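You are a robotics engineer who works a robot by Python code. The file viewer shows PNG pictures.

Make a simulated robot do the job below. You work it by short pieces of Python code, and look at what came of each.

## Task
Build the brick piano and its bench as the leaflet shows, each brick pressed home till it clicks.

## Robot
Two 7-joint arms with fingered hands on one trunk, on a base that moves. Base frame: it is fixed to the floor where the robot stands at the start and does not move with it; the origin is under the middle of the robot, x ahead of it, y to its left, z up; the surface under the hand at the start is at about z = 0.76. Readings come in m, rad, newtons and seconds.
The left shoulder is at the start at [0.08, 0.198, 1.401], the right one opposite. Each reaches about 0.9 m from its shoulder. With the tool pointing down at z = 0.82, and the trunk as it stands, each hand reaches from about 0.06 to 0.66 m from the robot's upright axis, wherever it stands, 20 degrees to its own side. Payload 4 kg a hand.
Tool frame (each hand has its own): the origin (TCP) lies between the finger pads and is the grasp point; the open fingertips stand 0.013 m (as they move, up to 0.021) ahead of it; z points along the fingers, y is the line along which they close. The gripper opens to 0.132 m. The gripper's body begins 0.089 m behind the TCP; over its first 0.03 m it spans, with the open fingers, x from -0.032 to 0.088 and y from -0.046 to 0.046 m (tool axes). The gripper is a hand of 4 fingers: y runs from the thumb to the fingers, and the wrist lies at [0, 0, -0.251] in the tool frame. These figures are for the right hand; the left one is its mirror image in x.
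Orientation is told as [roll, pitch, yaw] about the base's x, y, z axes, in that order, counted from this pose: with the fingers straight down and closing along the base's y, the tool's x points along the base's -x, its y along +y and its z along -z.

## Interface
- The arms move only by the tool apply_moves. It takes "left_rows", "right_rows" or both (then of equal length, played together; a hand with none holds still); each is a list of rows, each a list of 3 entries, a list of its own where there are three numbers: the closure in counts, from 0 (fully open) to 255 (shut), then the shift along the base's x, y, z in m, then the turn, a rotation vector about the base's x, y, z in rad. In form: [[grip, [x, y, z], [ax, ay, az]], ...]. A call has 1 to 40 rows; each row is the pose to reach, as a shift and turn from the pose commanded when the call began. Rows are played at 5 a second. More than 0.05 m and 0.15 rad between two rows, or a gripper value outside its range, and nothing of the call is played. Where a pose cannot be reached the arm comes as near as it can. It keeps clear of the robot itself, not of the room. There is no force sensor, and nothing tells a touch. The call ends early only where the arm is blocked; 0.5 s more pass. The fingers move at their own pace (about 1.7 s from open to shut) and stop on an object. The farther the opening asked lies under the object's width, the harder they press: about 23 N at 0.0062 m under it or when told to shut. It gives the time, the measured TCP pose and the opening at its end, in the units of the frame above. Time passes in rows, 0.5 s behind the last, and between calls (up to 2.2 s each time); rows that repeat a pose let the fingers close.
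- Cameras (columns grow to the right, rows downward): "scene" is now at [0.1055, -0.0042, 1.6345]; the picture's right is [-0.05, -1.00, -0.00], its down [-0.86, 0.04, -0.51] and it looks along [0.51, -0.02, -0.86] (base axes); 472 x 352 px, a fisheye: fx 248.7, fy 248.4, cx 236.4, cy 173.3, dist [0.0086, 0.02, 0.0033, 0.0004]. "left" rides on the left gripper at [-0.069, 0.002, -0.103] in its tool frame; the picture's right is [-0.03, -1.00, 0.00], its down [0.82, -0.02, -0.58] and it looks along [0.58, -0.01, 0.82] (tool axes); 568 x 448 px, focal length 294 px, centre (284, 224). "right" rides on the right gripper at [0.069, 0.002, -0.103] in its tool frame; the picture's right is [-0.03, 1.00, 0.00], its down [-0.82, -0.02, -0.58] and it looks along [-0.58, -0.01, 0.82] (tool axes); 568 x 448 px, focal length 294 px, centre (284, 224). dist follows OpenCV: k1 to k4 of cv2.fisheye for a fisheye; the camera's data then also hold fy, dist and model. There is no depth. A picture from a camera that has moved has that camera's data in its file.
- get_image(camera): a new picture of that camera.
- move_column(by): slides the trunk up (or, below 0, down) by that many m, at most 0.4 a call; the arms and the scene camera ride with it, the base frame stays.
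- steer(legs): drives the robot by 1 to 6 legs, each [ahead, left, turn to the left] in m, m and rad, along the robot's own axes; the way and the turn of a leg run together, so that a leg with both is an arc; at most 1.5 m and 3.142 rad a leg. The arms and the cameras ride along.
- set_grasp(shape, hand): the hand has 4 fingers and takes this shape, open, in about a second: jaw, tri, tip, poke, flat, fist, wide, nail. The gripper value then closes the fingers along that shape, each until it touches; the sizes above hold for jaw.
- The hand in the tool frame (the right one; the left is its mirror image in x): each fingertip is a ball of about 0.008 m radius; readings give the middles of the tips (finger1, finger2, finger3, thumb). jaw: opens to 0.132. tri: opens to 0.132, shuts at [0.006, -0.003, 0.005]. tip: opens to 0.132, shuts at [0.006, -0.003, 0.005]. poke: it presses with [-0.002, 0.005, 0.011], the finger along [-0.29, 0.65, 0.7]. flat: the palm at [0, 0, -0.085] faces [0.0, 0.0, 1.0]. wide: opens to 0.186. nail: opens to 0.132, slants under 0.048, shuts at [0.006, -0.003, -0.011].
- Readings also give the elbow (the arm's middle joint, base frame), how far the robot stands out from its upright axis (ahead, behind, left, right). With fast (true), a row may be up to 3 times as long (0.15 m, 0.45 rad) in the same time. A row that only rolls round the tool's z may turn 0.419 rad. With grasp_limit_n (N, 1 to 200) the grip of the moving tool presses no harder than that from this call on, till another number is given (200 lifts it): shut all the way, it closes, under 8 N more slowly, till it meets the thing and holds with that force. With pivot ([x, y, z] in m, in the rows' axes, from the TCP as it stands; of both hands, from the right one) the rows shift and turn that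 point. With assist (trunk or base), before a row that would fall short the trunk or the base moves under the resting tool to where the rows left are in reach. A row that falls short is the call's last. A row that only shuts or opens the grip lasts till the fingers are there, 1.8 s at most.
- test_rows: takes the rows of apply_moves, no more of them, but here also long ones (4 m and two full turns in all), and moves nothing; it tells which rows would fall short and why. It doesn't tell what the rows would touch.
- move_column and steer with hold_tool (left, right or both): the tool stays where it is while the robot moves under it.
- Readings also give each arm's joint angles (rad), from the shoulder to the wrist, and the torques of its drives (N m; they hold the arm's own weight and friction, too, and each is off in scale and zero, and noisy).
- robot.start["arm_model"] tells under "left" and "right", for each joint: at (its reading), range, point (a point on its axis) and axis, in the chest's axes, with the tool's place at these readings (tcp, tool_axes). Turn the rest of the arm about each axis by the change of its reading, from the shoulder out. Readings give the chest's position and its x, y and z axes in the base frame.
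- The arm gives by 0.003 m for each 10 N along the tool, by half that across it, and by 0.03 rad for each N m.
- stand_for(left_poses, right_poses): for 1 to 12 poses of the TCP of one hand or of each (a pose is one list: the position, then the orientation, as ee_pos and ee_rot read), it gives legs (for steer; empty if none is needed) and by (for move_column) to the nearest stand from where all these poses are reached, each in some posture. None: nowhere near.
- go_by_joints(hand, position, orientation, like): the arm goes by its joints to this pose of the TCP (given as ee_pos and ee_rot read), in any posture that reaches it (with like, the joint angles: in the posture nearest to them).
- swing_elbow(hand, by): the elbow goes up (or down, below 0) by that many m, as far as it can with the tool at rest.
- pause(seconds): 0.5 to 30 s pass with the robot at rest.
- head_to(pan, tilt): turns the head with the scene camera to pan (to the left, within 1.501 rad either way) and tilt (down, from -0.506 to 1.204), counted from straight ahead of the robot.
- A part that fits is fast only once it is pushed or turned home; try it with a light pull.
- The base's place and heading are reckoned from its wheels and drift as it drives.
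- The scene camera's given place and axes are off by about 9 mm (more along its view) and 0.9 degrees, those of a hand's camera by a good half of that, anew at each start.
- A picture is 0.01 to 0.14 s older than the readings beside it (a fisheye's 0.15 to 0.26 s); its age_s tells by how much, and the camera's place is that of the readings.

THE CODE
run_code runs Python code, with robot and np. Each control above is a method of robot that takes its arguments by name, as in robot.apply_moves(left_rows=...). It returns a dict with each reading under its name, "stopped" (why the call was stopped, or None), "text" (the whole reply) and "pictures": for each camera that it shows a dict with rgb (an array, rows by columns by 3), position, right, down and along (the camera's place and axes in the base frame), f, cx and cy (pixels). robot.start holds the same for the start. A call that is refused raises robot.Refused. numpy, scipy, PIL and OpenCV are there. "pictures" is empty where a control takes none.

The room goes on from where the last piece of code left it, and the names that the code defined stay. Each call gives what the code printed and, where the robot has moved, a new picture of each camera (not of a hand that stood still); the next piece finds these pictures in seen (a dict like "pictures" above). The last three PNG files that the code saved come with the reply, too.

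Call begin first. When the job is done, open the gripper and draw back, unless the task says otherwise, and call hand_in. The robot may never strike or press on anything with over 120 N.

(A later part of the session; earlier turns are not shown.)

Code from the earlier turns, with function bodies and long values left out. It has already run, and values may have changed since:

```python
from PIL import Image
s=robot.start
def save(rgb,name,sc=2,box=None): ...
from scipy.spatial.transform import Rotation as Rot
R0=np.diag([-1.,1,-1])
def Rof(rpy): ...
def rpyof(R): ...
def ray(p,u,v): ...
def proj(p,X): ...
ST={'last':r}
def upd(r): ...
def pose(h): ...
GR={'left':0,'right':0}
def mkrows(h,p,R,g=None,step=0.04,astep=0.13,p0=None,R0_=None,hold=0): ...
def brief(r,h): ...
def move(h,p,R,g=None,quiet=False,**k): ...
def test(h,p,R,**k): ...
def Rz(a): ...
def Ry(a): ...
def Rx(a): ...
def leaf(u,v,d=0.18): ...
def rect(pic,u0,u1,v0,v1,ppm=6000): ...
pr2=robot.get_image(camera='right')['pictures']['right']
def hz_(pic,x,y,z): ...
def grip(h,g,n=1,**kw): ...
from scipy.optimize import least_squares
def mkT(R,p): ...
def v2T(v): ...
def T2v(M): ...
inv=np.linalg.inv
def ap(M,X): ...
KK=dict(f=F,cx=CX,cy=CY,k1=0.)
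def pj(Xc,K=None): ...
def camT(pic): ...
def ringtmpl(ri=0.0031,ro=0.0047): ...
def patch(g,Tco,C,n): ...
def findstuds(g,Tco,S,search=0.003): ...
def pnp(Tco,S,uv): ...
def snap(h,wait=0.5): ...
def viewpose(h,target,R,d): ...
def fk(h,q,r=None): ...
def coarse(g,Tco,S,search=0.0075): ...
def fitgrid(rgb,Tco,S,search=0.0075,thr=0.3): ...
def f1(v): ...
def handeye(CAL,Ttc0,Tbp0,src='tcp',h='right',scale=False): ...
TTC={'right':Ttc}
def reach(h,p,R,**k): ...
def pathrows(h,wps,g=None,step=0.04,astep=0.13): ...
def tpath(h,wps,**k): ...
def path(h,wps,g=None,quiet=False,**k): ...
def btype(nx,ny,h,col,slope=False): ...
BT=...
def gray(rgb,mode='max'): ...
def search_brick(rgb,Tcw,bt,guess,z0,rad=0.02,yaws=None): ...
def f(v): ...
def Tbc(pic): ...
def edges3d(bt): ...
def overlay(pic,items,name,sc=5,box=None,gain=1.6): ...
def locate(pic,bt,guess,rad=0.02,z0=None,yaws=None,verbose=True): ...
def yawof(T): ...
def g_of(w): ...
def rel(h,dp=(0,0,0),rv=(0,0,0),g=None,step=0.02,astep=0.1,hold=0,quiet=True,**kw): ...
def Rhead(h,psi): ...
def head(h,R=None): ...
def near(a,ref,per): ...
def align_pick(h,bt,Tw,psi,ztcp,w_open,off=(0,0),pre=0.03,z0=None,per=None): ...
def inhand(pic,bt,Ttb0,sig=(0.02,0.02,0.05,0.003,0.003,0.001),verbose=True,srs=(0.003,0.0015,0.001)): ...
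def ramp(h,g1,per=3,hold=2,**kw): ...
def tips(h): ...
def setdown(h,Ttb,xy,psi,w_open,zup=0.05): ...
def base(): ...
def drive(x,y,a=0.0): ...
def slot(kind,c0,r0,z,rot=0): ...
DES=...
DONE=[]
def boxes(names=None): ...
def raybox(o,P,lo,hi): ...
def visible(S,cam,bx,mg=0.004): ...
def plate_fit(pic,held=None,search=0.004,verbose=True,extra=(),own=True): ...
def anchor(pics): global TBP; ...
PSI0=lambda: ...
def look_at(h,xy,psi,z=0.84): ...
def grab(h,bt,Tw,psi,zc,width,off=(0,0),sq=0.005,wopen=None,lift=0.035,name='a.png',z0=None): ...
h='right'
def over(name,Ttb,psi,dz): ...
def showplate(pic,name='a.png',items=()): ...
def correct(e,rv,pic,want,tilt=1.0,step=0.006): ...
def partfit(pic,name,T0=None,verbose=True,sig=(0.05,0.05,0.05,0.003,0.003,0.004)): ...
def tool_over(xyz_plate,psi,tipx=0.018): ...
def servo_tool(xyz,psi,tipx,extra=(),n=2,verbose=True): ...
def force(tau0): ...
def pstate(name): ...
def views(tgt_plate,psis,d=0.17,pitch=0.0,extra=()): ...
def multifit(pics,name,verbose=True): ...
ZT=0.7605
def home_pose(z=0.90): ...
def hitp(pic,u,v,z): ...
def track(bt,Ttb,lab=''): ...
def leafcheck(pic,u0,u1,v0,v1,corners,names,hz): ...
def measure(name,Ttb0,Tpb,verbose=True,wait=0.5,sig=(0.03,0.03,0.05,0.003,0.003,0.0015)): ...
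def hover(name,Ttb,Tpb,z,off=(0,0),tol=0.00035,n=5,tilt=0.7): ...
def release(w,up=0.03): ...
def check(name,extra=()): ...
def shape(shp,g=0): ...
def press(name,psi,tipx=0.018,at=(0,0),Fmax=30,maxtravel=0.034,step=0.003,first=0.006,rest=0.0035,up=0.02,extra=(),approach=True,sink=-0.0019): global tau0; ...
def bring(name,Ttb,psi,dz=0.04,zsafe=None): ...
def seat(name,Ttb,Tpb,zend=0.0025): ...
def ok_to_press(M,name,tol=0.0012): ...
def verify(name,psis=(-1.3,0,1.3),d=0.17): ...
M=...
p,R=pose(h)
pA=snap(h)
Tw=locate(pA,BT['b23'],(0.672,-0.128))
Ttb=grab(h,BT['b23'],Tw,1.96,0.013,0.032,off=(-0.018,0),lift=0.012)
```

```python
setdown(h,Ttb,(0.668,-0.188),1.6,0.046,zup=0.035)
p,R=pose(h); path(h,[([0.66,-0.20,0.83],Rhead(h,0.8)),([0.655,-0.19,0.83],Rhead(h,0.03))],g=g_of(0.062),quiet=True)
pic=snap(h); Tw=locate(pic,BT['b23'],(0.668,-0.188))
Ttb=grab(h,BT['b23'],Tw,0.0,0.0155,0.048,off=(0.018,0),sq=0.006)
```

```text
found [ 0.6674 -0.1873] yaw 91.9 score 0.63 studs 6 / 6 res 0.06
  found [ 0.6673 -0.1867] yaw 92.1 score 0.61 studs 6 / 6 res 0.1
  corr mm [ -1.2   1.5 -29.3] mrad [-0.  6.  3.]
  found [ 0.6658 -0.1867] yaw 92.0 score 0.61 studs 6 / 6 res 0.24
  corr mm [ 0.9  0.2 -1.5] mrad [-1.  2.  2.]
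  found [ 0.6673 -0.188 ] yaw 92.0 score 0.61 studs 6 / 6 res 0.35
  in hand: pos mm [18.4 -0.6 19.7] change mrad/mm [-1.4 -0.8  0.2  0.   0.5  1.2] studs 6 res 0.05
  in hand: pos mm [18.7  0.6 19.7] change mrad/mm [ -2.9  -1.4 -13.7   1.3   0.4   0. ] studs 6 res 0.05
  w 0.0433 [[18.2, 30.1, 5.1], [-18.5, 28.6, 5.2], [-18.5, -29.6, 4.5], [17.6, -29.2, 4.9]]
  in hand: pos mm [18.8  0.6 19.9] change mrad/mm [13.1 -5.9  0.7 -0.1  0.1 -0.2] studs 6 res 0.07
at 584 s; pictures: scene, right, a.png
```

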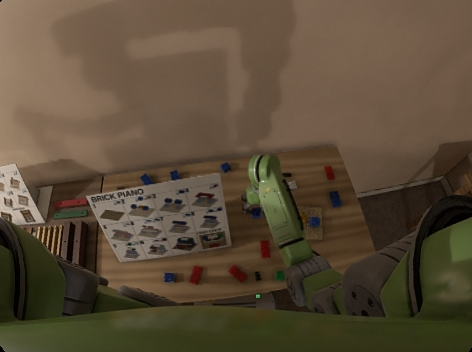

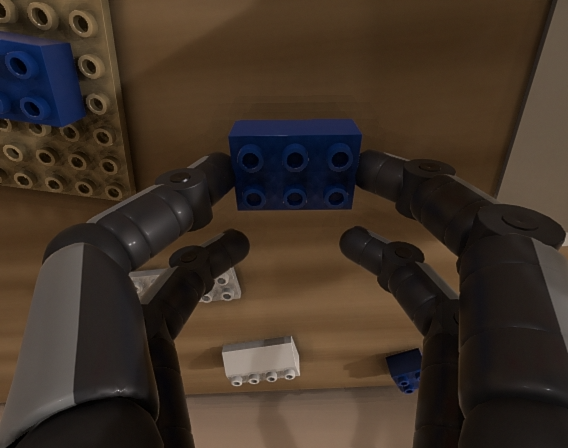

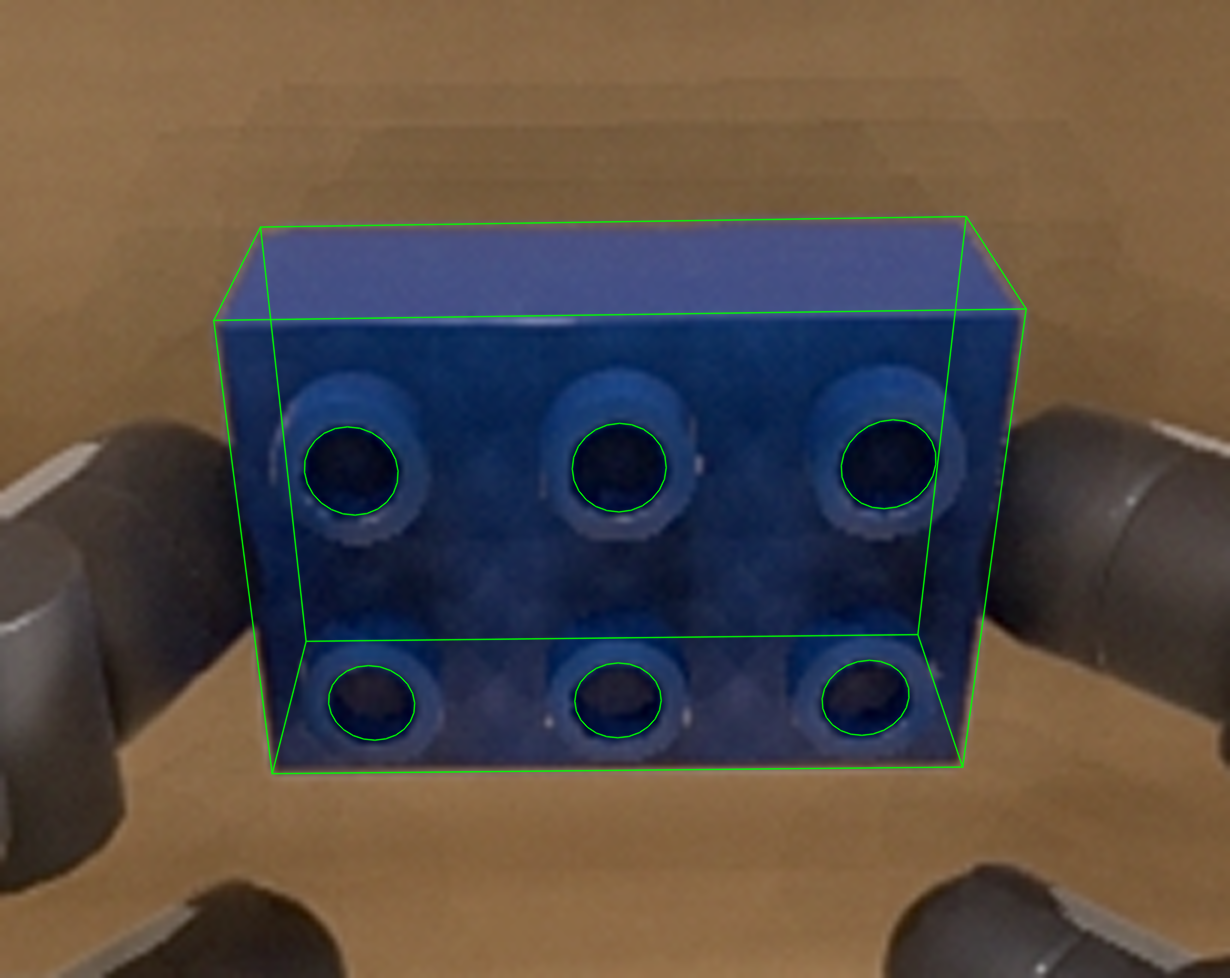

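```python
def seat(name,Ttb,Tpb,off=(0,0),ztop=0.013,zend=0.0025,tol=0.0004,fin=(0,0)):
    e,rv,pic=hover(name,Ttb,Tpb,ztop,off=off,tol=0.0007,n=3)
    if any(off):
        correct(e,rv,pic,[off[0],off[1],0.0055],tilt=0.5,step=0.004)
    e,rv,pic=hover(name,Ttb,Tpb,0.0055,off=fin,tol=tol)
    correct(e,rv,pic,[fin[0],fin[1],0.0036],tilt=0); e,rv,pic=measure(name,Ttb,Tpb)
    rel('right',[0,0,zend-0.0036]); e,rv,pic=measure(name,Ttb,Tpb)
    overlay(pic,[(inv(TTC['right'])@pic['Ttb'],DES[name]['bt']),(pic['Tcp']@Tpb,DES[name]['bt'])],'a.png',6)
    return e,rv,pic
Ttb,Tpb=bring('backL',Ttb,PSI0())
e,rv,pic=seat('backL',Ttb,Tpb,off=(-0.0015,0.002),ztop=0.027)
```

```text
in hand: pos mm [18.   0.2 20.2] change mrad/mm [-14.2  18.3  10.3  -0.3  -0.8  -0.3] studs 6 res 0.1
  plate: studs 34 / 63 res 0.12 off mm [-0.7  0.4 -0.3] mrad [-0. -1.  1.]
  plate centre [ 0.633  -0.3497  0.7669] yaw -98.35
  part-home mm [ 0.85 -2.21 40.49] mrad [ -8. -13.  -6.] | in hand [18.5  0.2 20. ] | n 34
  part-home mm [-2.18  2.83 26.85] mrad [13. 13. 18.] | in hand [17.9  0.3 20. ] | n 31
  part-home mm [-1.14  2.09 27.79] mrad [-2. -5. -2.] | in hand [18.1  0.1 19.7] | n 30
  part-home mm [-2.94  2.08  5.4 ] mrad [ -3.  -8. -12.] | in hand [18.3  0.4 19.6] | n 24
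  part-home mm [0.53 0.58 5.15] mrad [ 3. 14.  1.] | in hand [18.3  0.1 20. ] | n 22
  part-home mm [-0.49  0.31  5.08] mrad [-0.  1.  2.] | in hand [18.3  0.1 20. ] | n 24
  part-home mm [-0.09  0.12  5.61] mrad [-3.  2.  0.] | in hand [18.4  0.1 20. ] | n 25
  part-home mm [0.2  0.28 3.71] mrad [-39.  -5.  -4.] | in hand [19.  -0.2 19.9] | n 24
  part-home mm [0.34 0.39 3.45] mrad [-29.  -5.  -3.] | in hand [18.6  0.  19.9] | n 24
at 598 s; pictures: scene, right, b.png, a.png
```

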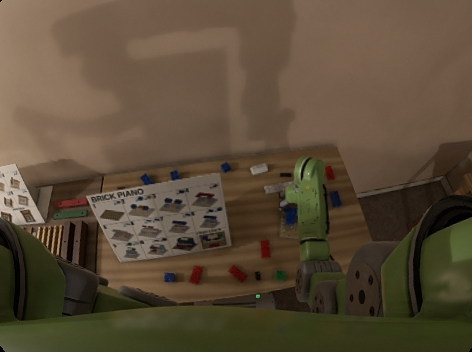

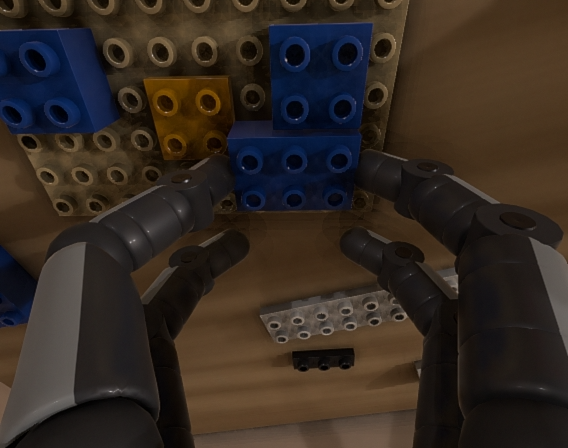

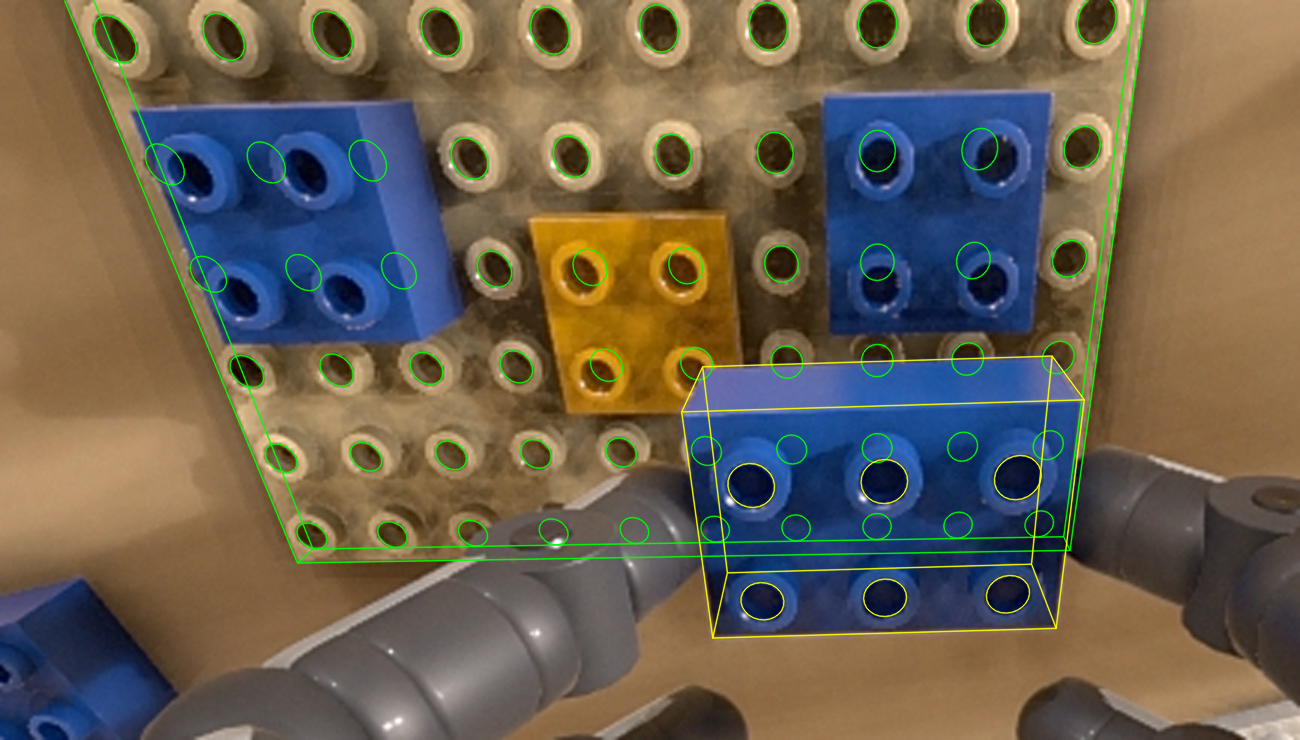

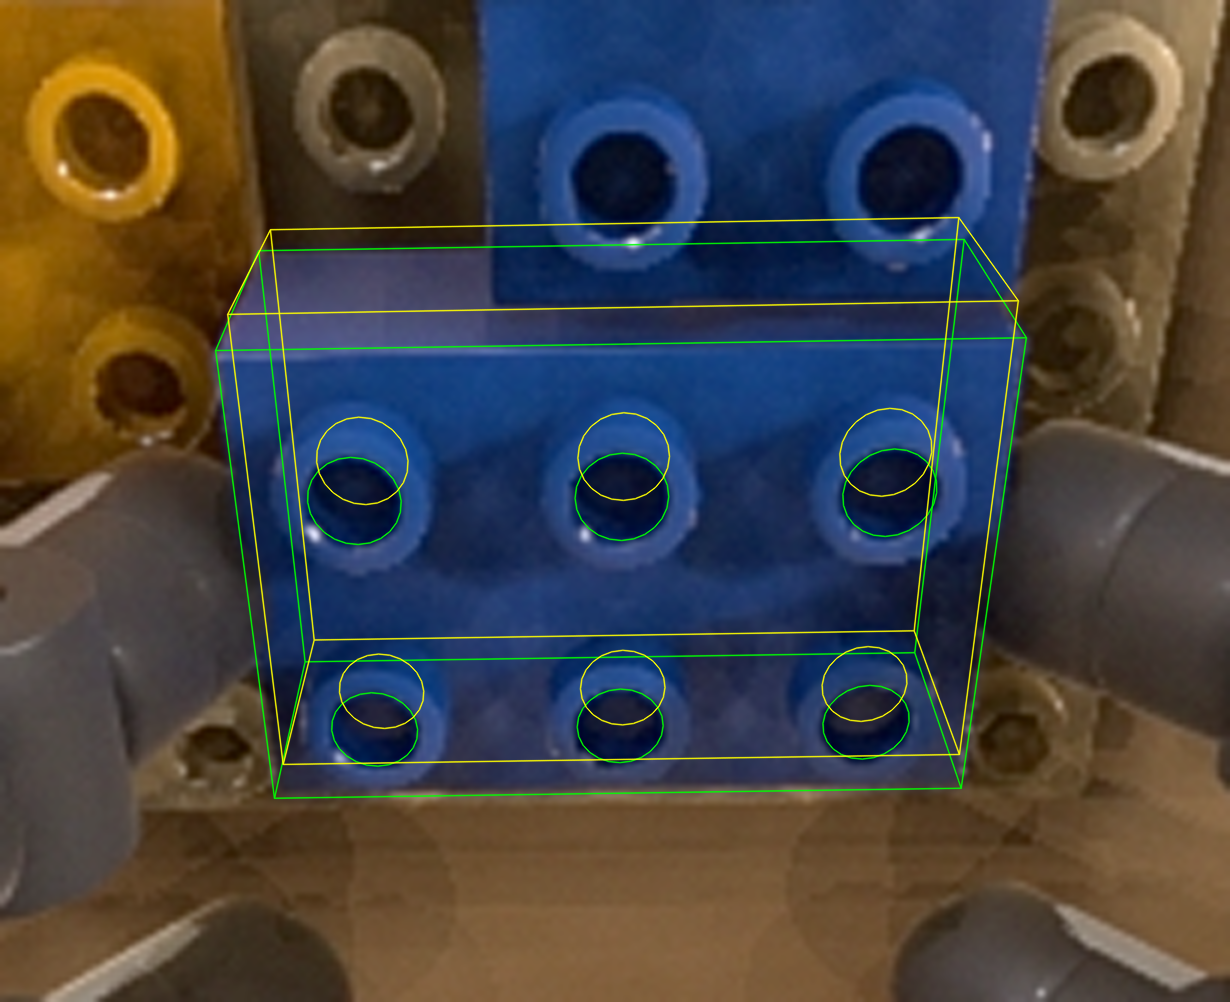

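```python
ramp(h,g_of(0.058),per=4); rel(h,[0,0,0.03],step=0.01)
M,pic=check('backL')
if ok_to_press(M,'backL',0.0015):
    shape('jaw',255); pic=press('backL',PSI0()+np.pi/2,tipx=0,Fmax=38,maxtravel=0.036); grip(h,g_of(0.08),2); V,M=verify('backL',(1.3,0,-1.3))
```

```text
backL vs home mm [0.13 0.19 3.5 ] mrad [-57.   9.  -4.] studs 6
   stud offsets: lateral max 1.58, z 2.86..4.07
at 602 s; pictures: scene, right
```

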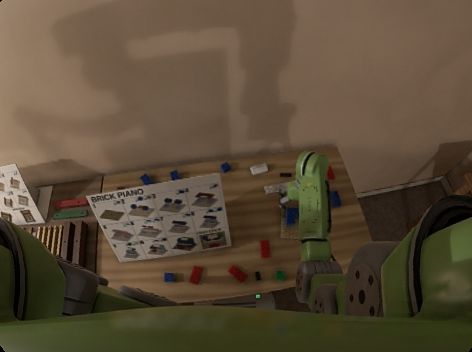

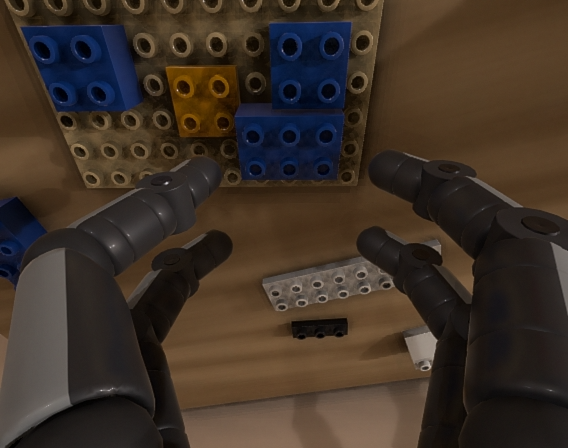

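```python
grip(h,g_of(0.08),2); V,M=verify('backL',(-1.3,0,1.3))
```

```text
too few studs [0. 0. 0. 0. 0. 0.]
backL vs home mm [-0.01  0.    3.93] mrad [-59.  14.  -0.] stud z 3.19 4.59 res 0.07 n [6, 6]
  plate centre [ 0.6306 -0.3508  0.7676] yaw -98.54
at 612 s; pictures: scene, right, a.png
```

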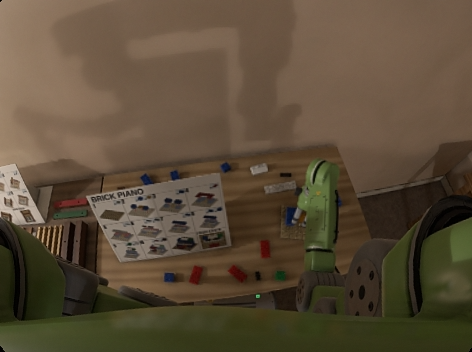

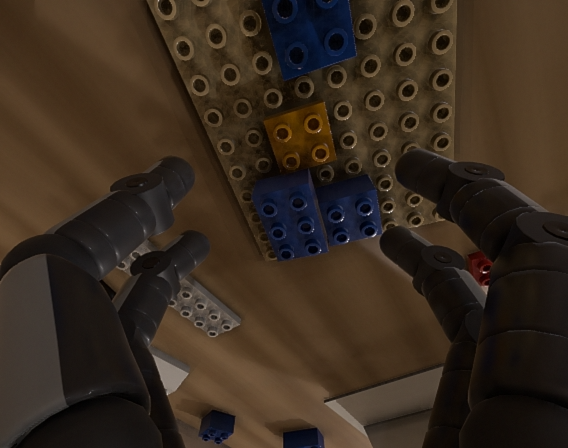

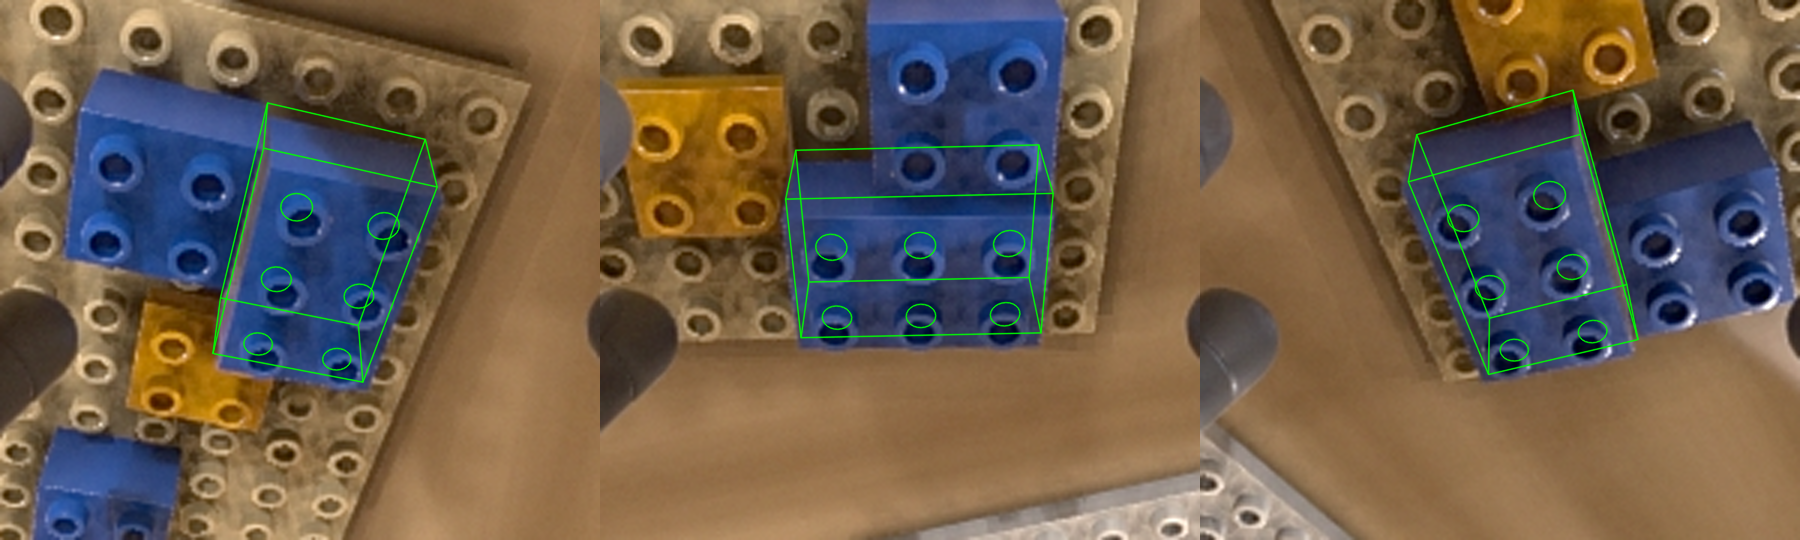

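```python
shape('jaw',255); pic=press('backL',PSI0()+np.pi/2,tipx=0,at=(0,-0.002),Fmax=38,maxtravel=0.036,rest=0.0042); grip(h,g_of(0.08),2); V,M=verify('backL',(1.3,0,-1.3))
```

```text
6 mm: tips [-0.6  0.5  2.7] F 4
    9 mm: tips [-0.6  0.8  2.4] F 6
   12 mm: tips [-0.7  1.6  1.4] F 13
   15 mm: tips [-0.5  0.  -0.9] F 12
   18 mm: tips [-0.5  0.  -1. ] F 15
   21 mm: tips [-0.5 -0.1 -1.2] F 19
   24 mm: tips [-0.5  0.3 -1.5] F 24
   27 mm: tips [-0.5  0.5 -1.6] F 28
   30 mm: tips [-0.6  0.7 -2. ] F 33
   33 mm: tips [-0.6  0.9 -2.3] F 36
right t 632.5 pos [0.6758, -0.3177, 0.802] rot [-0.021, 0.002, 1.41] w 0.0 stopped stopped in row 2 (right hand): the arm was blocked; the commanded pose is now the measured one
  ! stopped in row 2 (right hand): the arm was blocked; the commanded pose is now the measured one
   36 mm: tips [-0.5  5.8 -0.9] F 9
   tips [[17.8, 5.0, 3.7], [-18.2, 4.5, 3.8], [-17.8, -2.9, 3.6], [18.5, -3.9, 4.3]]
backL vs home mm [0.03 0.01 0.  ] mrad [-0. -1. -2.] stud z -0.01 0.02 res 0.07 n [6, 6, 6]
  plate centre [ 0.633  -0.3507  0.7675] yaw -99.03
at 644 s; pictures: scene, right, a.png
```

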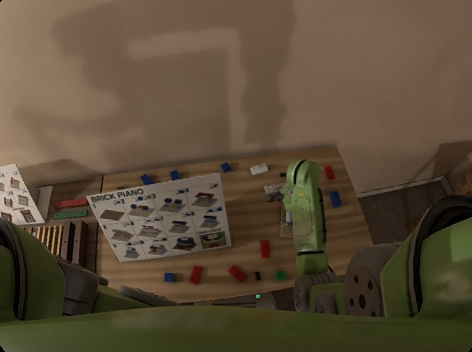

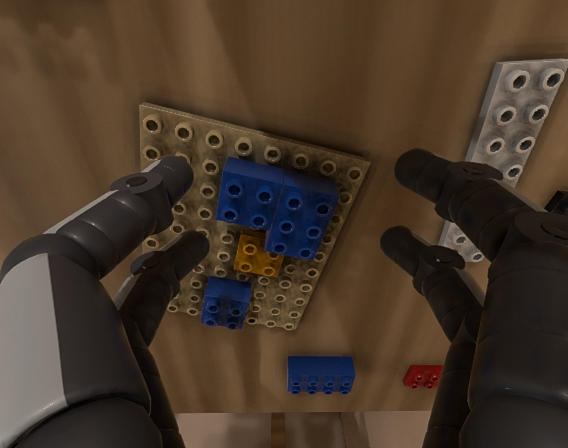

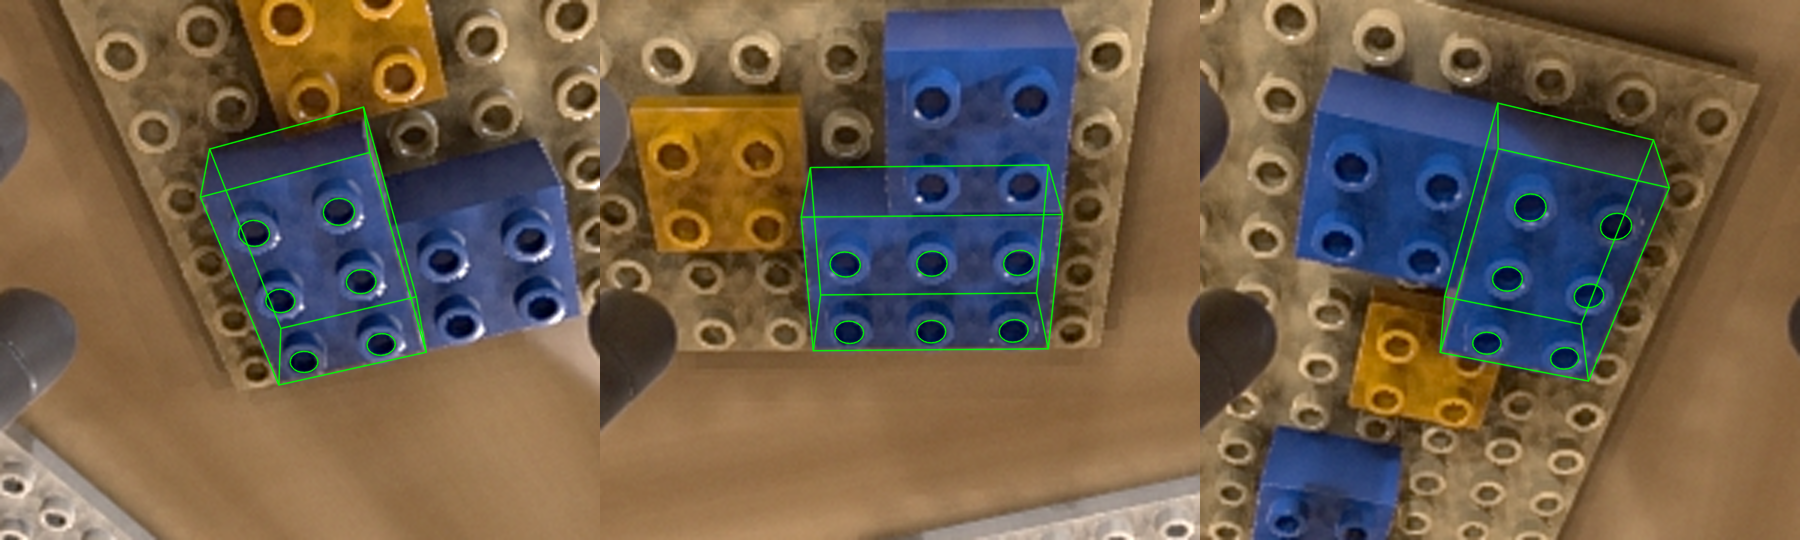

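```python
DONE.append('backL')
A0=hitp(pA,690/2.5,810/2.5,ZT+0.002); A1=hitp(pA,1040/2.5,742/2.5,ZT+0.002); print('strut base',A0.round(3),A1.round(3))
def plane_hit(pic,u,v,P0,n):
    T=Tbc(pic); d=T[:3,:3]@np.array([(u-KK['cx'])/KK['f'],(v-KK['cy'])/KK['f'],1]); return T[:3,3]+d*((P0-T[:3,3])@n)/(d@n)
n=np.cross(A1-A0,[0,0,1])
for u,v in ((715,900),(750,1010),(785,1118)): print(plane_hit(pA,u/2.5,v/2.5,A0,n).round(3))
print('old view',hz_(pr2,628,540,0.762).round(3),hz_(pr2,400,615,0.762).round(3),hz_(pr2,500,312,0.762).round(3))
B0=hz_(pr2,342,765,0.76);B1=hz_(pr2,698,635,0.76); n2=np.cross(B1-B0,[0,0,1])
d=ray(pr2,568-555/2.5,448-108/2.5); print('top corner',(pr2['position']+d*((B0-pr2['position'])@n2)/(d@n2)).round(3))
```

```text
strut base [0.723 0.026 0.762] [0.564 0.002 0.762]
[0.711 0.024 0.809]
[0.698 0.022 0.854]
[0.688 0.021 0.888]
old view [0.72  0.036 0.762] [0.58  0.014 0.762] [0.673 0.364 0.762]
top corner [ 0.701 -0.055  1.027]
at 644 s; pictures: none, as the robot has not moved
```

```python
home_pose()
r=drive(0.33,-0.13)
def Rtilt(psi,t): return Rz(psi)@Ry(t)@R0
psi=np.radians(174.5-270); Rt=Rtilt(psi,0.6)
FAR=np.array([-0.018,0,0.005])
cb=np.array([0.8068,0.0207,ZT+0.012])
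pg=cb-Rt@FAR; print(pg,pg+Rt@[0,0,-0.251])
wps=[([0.78,-0.22,0.88],Rtilt(psi,0.0)),([0.80,-0.10,0.85],Rt)]
print(tpath(h,wps+[(pg+[0,0,0.04],Rt),(pg,Rt)]))
r=path(h,wps,g=g_of(0.06)); pic=snap(h)
print(r['right_elbow'],r['right_joint angles'])
```

```text
base [0.3373, -0.1277, 0.004] None
[0.8079533  0.03267743 0.78679024] [ 0.79436953 -0.10839535  0.99394948]
right hand would fall short: row 17, 18, 19, 20, 21, 22, 23, 24 (row 17: joint 5 at its end (1 is at the shoulder); short by 0.015 m and 0.07 rad; another posture of the arm reaches the last pose; with assist the robot looks for a place from which the rows are in reach)
Traceback (most recent call last):
  File "code76", line 11, in <module>
    r=path(h,wps,g=g_of(0.06)); pic=snap(h)
  File "code25", line 18, in path
    if 'every row' not in t: raise RuntimeError(t)
                             ^^^^^^^^^^^^^^^^^^^^^
RuntimeError: right hand would fall short: row 17, 18 (row 17: joint 5 at its end (1 is at the shoulder); short by 0.015 m and 0.07 rad; another posture of the arm reaches the last pose; with assist the robot looks for a place from which the rows are in reach)
at 650 s; pictures: scene, right, left
```

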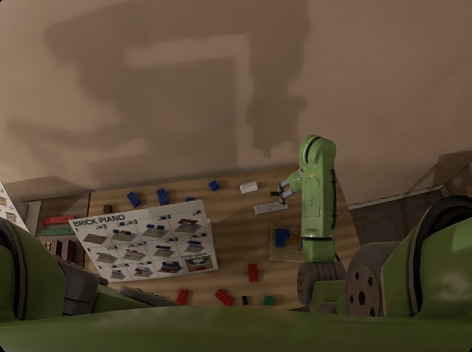

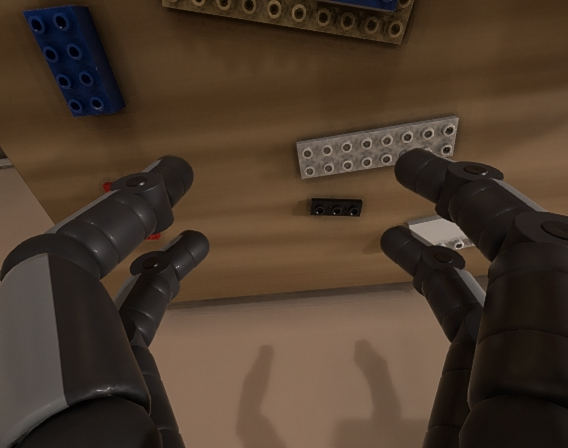

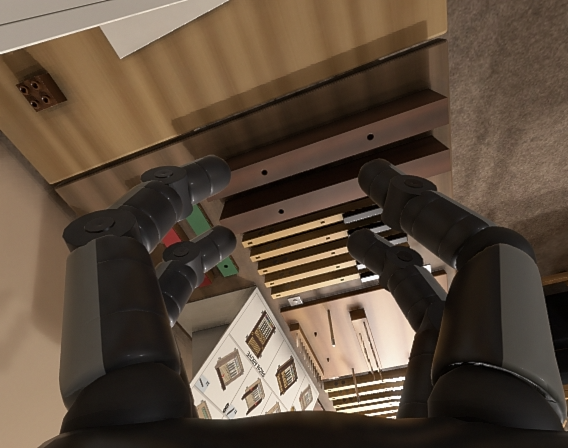

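```python
def ik(h,p,R,q0):
    rg=np.array(s['arm_model'][h]['range'])
    def f(q):
        T,_,_=fk(h,q); return np.r_[(T[:3,3]-p)*100,Rot.from_matrix(T[:3,:3]@R.T).as_rotvec()*30,0.01*(q-q0)]
    o=least_squares(f,np.clip(q0,rg[:,0]+1e-3,rg[:,1]-1e-3),bounds=(rg[:,0],rg[:,1])); return o.x,np.abs(o.fun[:6]).max()
q=np.array(ST['last']['right_joint angles']); print(q)
for q0 in (q,q*[1,1,1,1,-1,-1,0]):
  for nm,(p_,R_) in dict(pick=(pg,Rt),above=(np.array([0.80,-0.10,0.85]),Rt),free=(np.array([0.76,-0.30,0.95]),Rt),free0=(np.array([0.76,-0.35,0.95]),Rtilt(psi,0))).items():
    qq,err=ik(h,p_,R_,q0); print(nm,qq.round(2),round(err,3),fk(h,qq)[1][3].round(3))
for t in (0.3,0.4,0.5):
    R_=Rtilt(psi,t); print(t,tpath(h,[([0.78,-0.22,0.88],Rtilt(psi,0.0)),([0.80,-0.10,0.85],R_),(cb-R_@FAR,R_)])[:120])
```

```text
[ 0.098 -0.295  0.677  1.51   2.213  2.424  0.546]
pick [-0.52  0.46 -0.21  1.43  2.86  1.87  3.  ] 7.723 [ 0.545 -0.25   1.087]
above [-0.29  0.26 -0.21  1.77  2.86  2.04  2.91] 5.066 [ 0.499 -0.299  1.064]
free [ 0.34 -0.17  0.46  1.66  2.63  2.73  2.  ] 0.0 [ 0.467 -0.343  1.076]
free0 [ 0.08 -0.24  0.66  1.65  1.85  2.86  1.87] 0.0 [ 0.475 -0.329  1.09 ]
pick [-0.54  0.55 -0.45  1.24 -2.86  1.14 -3.  ] 1.867 [ 0.535 -0.252  1.085]
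above [-0.43  1.25 -0.45  0.03 -2.86  0.87 -3.  ] 7.882 [ 0.691 -0.196  1.247]
free [ 0.9   0.29  0.21  2.57 -2.86 -2.86  2.65] 34.302 [ 0.515 -0.45   1.101]
free0 [ 0.08  0.29 -0.45  2.27  1.3  -2.86  1.32] 1.609 [ 0.471 -0.329  1.059]
0.3 right hand would fall short: row 18, 19, 20, 21 (row 18: joint 7 at its end (1 is at the shoulder); short by 0.034 m and
0.4 right hand would fall short: row 18, 19, 20, 21 (row 18: joint 3, 5, 7 at its end (1 is at the shoulder); short by 0.039
0.5 right hand would fall short: row 17, 18, 19, 20, 21 (row 17: joint 5 at its end (1 is at the shoulder); short by 0.026 m
at 650 s; pictures: scene
```

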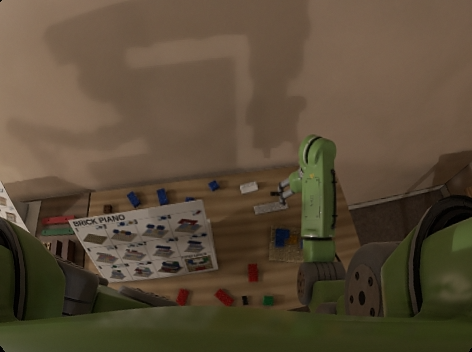

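```python
rng=np.random.default_rng(0)
def allik(h,p,R,n=40):
    rg=np.array(s['arm_model'][h]['range']); out=[]
    for k in range(n):
        q0=np.r_[0,0.3,0.3,1.2,rng.uniform(-2.8,2.8,3)]
        qq,err=ik(h,p,R,q0)
        if err<0.02 and not any(np.abs(qq[4:]-o[4:]).max()<0.6 for o in out): out.append(qq)
    return out
NEAR=np.array([0.018,0,0.005])
for t in (0.45,0.6):
  for nm,R_,tip in (('camleft',Rtilt(psi,t),FAR),('camright',Rtilt(psi+np.pi,-t),NEAR)):
    for qq in allik(h,cb-R_@tip,R_,25): print(t,nm,qq.round(2),'elbow',fk(h,qq)[1][3].round(3))
```

```text
0.45 camleft [-0.58  0.2   0.54  0.56  0.74 -1.23  0.85] elbow [ 0.56  -0.23   1.128]
0.45 camright [-0.58  0.32  0.17  0.9   0.76 -1.33 -2.21] elbow [ 0.552 -0.235  1.101]
0.6 camleft [-0.52  0.29  0.1   0.98  0.9  -1.26  0.77] elbow [ 0.54  -0.253  1.089]
0.6 camright [-0.52  0.25  0.19  0.92  0.9  -1.25 -2.39] elbow [ 0.541 -0.252  1.093]
0.6 camright [-0.52  0.12  0.58  0.56 -2.86  1.15  0.04] elbow [ 0.551 -0.247  1.121]
at 650 s; pictures: none, as the robot has not moved
```

```python
path(h,[([0.76,-0.36,0.97],Rhead(h,0))],quiet=True)
r=drive(0.02,-0.13)
B=base(); pf=ap(B,[0.46,-0.16,0.97]); print(pf)
sol=allik(h,pf,Rt,20); print(np.round(sol,2))
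```

```text
base [0.0128, -0.1314, -0.003] None
[ 0.47231793 -0.29277928  0.97      ]
[[ 0.28 -0.34  1.02  1.15  1.55 -2.42  0.92]
 [ 0.28  0.01  0.3   1.68  2.63  2.73  2.06]]
at 654 s; pictures: scene, right, left
```

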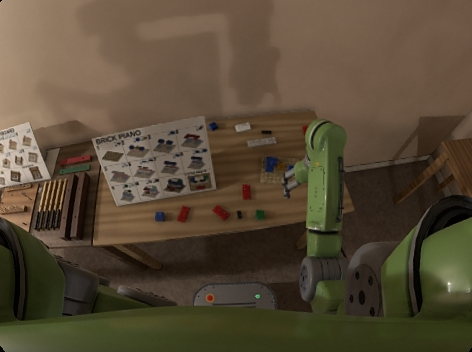

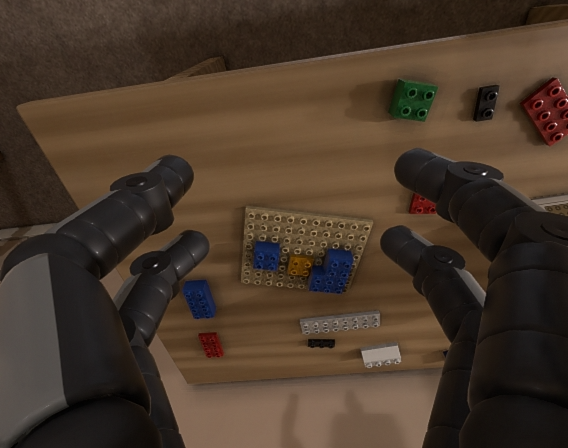

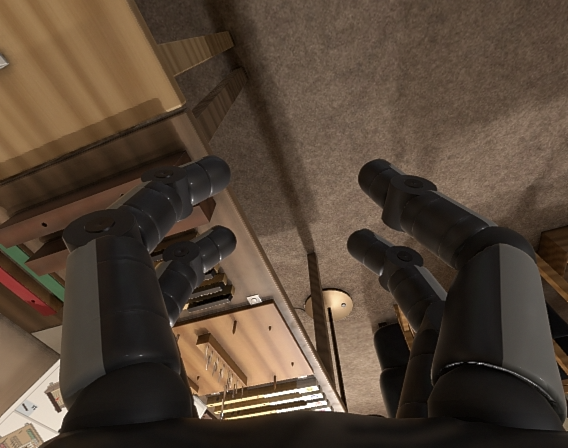

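```python
r=upd(robot.go_by_joints(hand='right',position=pf.tolist(),orientation=rpyof(Rt).tolist(),like=sol[0].tolist())); brief(r,h); print(r['right_joint angles'],r['right_elbow'],r['stands out'])
```

```text
right t 660.1 pos [0.4724, -0.2933, 0.9694] rot [0.001, 0.602, -1.668] w 0.0788 stopped None
[0.284, -0.26, 0.829, 1.265, 1.559, -2.429, 0.927] [0.1652, -0.3494, 1.1296] [0.533, 0.275, 0.63, 0.365]
at 660 s; pictures: scene, right
```

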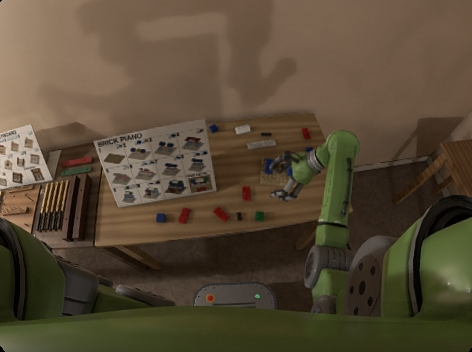

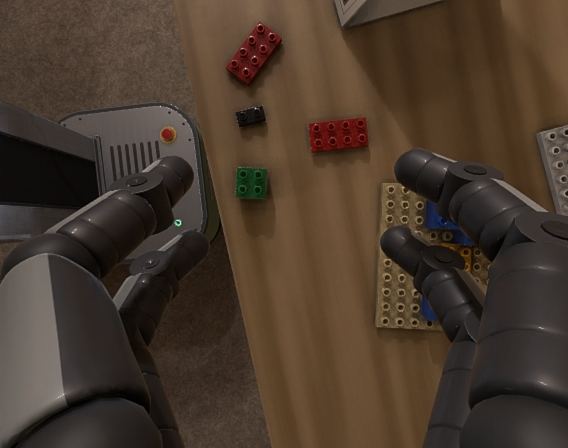

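```python
r=drive(0.33,-0.13)
wps=[([0.80,-0.12,0.87],Rt),([0.808,-0.02,0.85],Rt)]
print(tpath(h,wps+[(pg+[0,0,0.04],Rt),(pg,Rt)]))
r=path(h,wps,g=g_of(0.06),step=0.025); pic=snap(h)
Tw=locate(pic,BT['b23'],cb); print(r['right_elbow'],r['right_joint angles'],r['stands out'])
print('strut',)
overlay(pic,[(inv(Tbc(pic))@Tw,BT['b23'])],'a.png',6);
```

```text
base [0.3279, -0.1344, -0.016] None
every row is in reach
right t 666.8 pos [0.8082, -0.0173, 0.8495] rot [-0.004, 0.596, -1.671] w 0.0602 stopped None
  found [0.8063 0.0166] yaw 174.0 score 0.55 studs 6 / 6 res 0.06
[0.5171, -0.2773, 1.1177] [-0.422, 0.075, 0.419, 0.997, 0.97, -1.456, 0.805] [0.549, 0.275, 0.631, 0.285]
strut
at 667 s; pictures: scene, right, left, a.png
```

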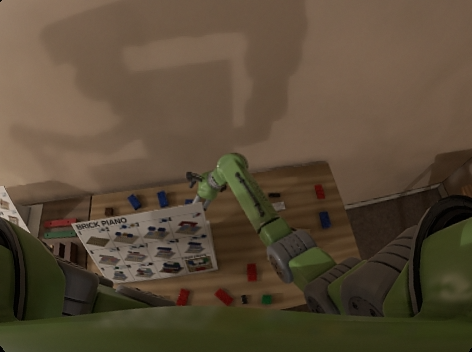

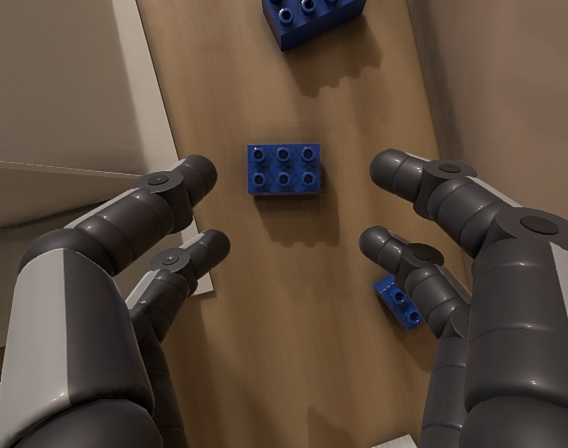

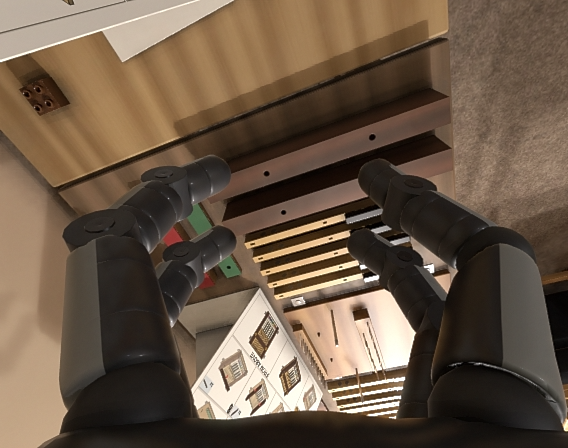

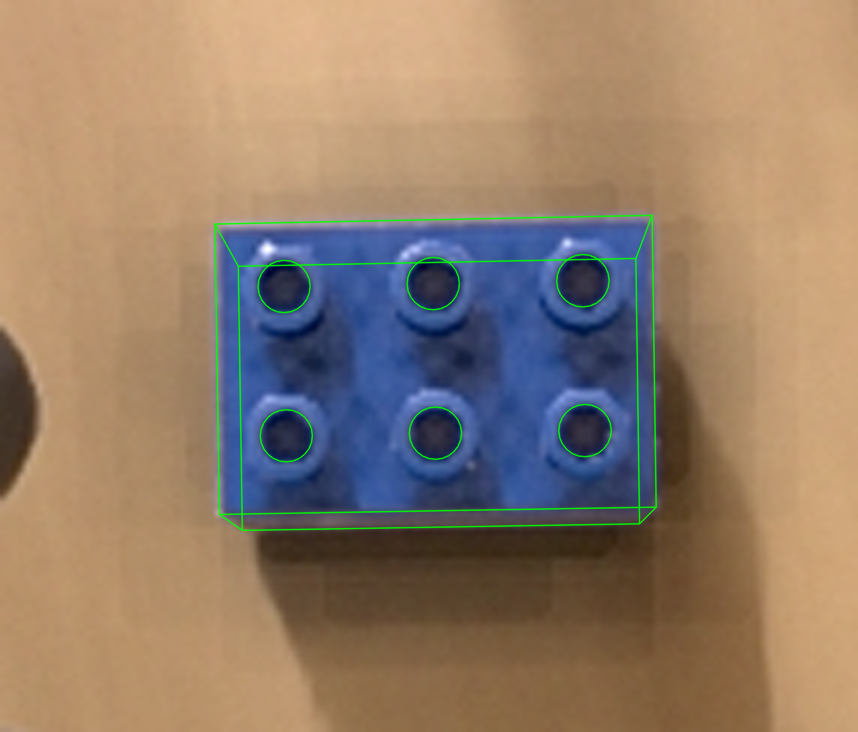

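```python
def grab_tilt(h,bt,Tw,psi_ref,t,zc,width,tip,sq=0.006,lift=0.035,pre=0.03):
    Rf=lambda ps:(Rz(ps)@Ry(t)@(Rz(np.pi) if h=='left' else np.eye(3))@R0)
    def tg(Tw):
        R=Rf(near(yawof(Tw),psi_ref,np.pi/2)); return Tw[:3,3]+[0,0,zc]-R@tip,R
    p,R=tg(Tw); path(h,[(p+[0,0,pre],R)],g=g_of(width+0.012),quiet=True,step=0.02)
    for k in range(2):
        pic=snap(h); Tw=locate(pic,bt,Tw[:2,3],rad=0.005,yaws=yawof(Tw)+np.radians(np.arange(-6,6.1,1.5)))
        p,R=tg(Tw); p0,Rn=pose(h); print('  corr',((p-p0)*1000).round(1))
        if k==0 or np.abs(p-p0).max()>0.001: rel(h,p-p0,Rot.from_matrix(R@Rn.T).as_rotvec(),step=0.008)
    pic=snap(h); Ttb=inhand(pic,bt,inv(pic['Tbt'])@Tw)
    ramp(h,g_of(width-sq),per=3); Ttb=inhand(snap(h),bt,Ttb)
    r=rel(h,[0,0,lift],step=0.008); print('  w',r[h+'_grip_width'],tips(h))
    p2=snap(h); Ttb=inhand(p2,bt,Ttb); overlay(p2,[(inv(TTC[h])@Ttb,bt)],'a.png',6)
    return Ttb
Ttb=grab_tilt(h,BT['b23'],Tw,psi,0.6,0.0125,0.048,FAR)
```

```text
found [0.8055 0.0148] yaw 174.1 score 0.58 studs 6 / 6 res 0.11
  corr [ -0.2  -0.2 -28.1]
  found [0.8062 0.0164] yaw 174.1 score 0.61 studs 6 / 6 res 0.12
  corr [ 0.5  0.6 -1.4]
  in hand: pos mm [-25.2  -0.4  15. ] change mrad/mm [-6.8 -1.6 -1.5  0.8  0.4 -0.7] studs 6 res 0.04
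  in hand: pos mm [-25.4  -0.3  14.9] change mrad/mm [ 3.3 -6.8 -1.6 -0.1  0.2 -0.1] studs 6 res 0.14
  w 0.0423 [[18.1, 28.9, 5.6], [-17.1, 30.1, 6.3], [-18.8, -30.1, 4.8], [17.7, -29.4, 4.8]]
  in hand: pos mm [-25.5  -0.3  14.9] change mrad/mm [ 1.7 -4.4  6.8  0.1  0.1 -0. ] studs 6 res 0.13
at 677 s; pictures: scene, right, a.png
```

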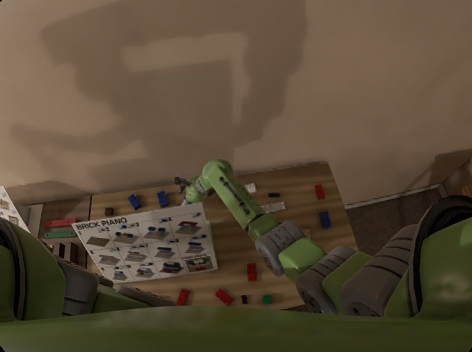

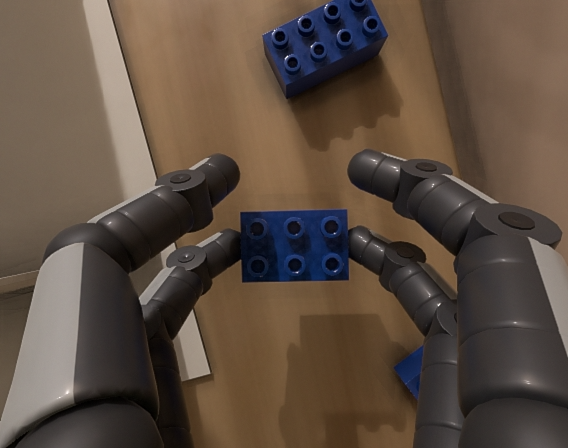

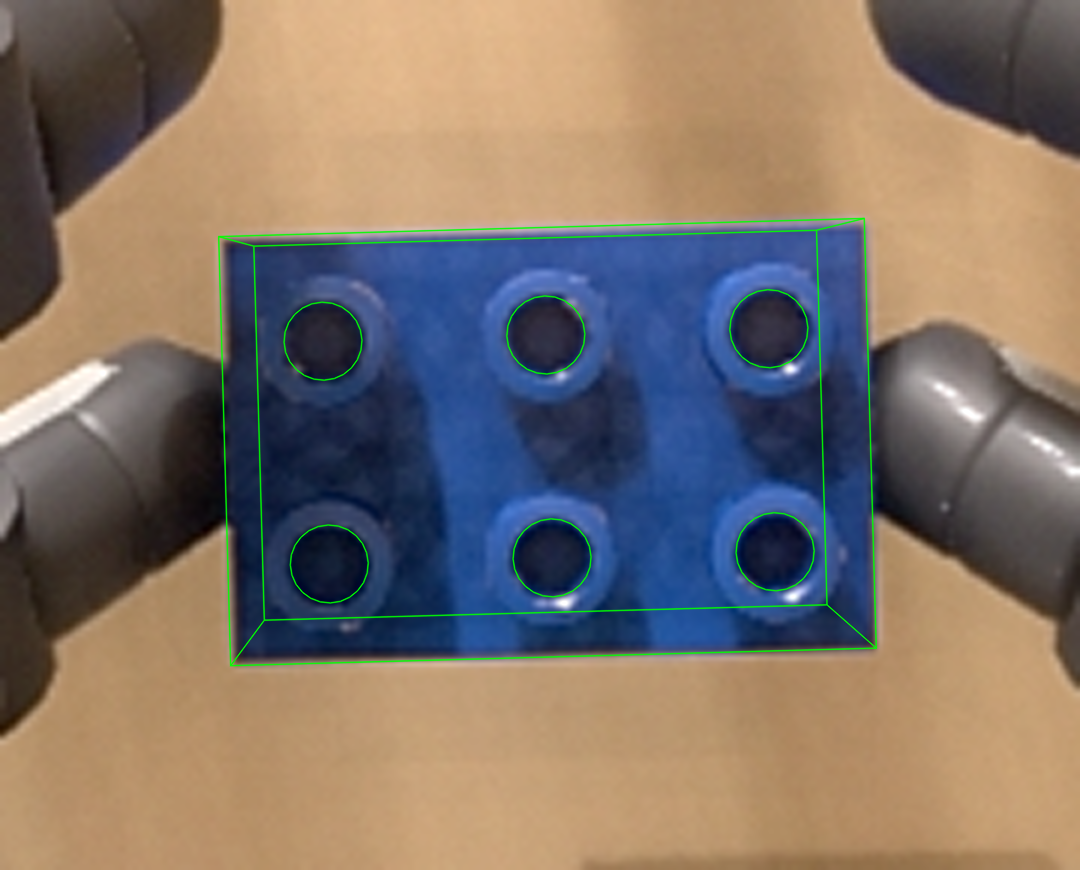

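```python
def setdown_R(h,Ttb,xy,R,w_open,via=(),zup=0.04):
    p=np.array([xy[0],xy[1],ZT])-R@Ttb[:3,3]
    path(h,list(via)+[(p+[0,0,0.035],R)],quiet=True,step=0.025)
    pp,_=pose(h); rel(h,p-pp+[0,0,0.008],step=0.01)
    pp,_=pose(h); rel(h,p-pp+[0,0,0.0002],step=0.004)
    ramp(h,g_of(w_open),per=4); rel(h,[0,0,zup],step=0.015)
p,R=pose(h)
setdown_R(h,Ttb,(0.70,-0.185),Rt,0.062,via=[([0.80,-0.14,0.83],Rt)])
r=drive(0.25,-0.10)
wps=[([0.66,-0.24,0.88],Rtilt(psi,0.0))]
print(tpath(h,wps)); r=path(h,wps); print(r['right_joint angles'])
```

```text
base [0.2461, -0.0961, 0.002] None
every row is in reach
right t 690.8 pos [0.6616, -0.2412, 0.8796] rot [0.001, 0.003, -1.664] w 0.0626 stopped None
[-0.152, -0.403, 0.785, 1.356, 0.75, -2.152, 0.993]
at 691 s; pictures: scene, right, left
```

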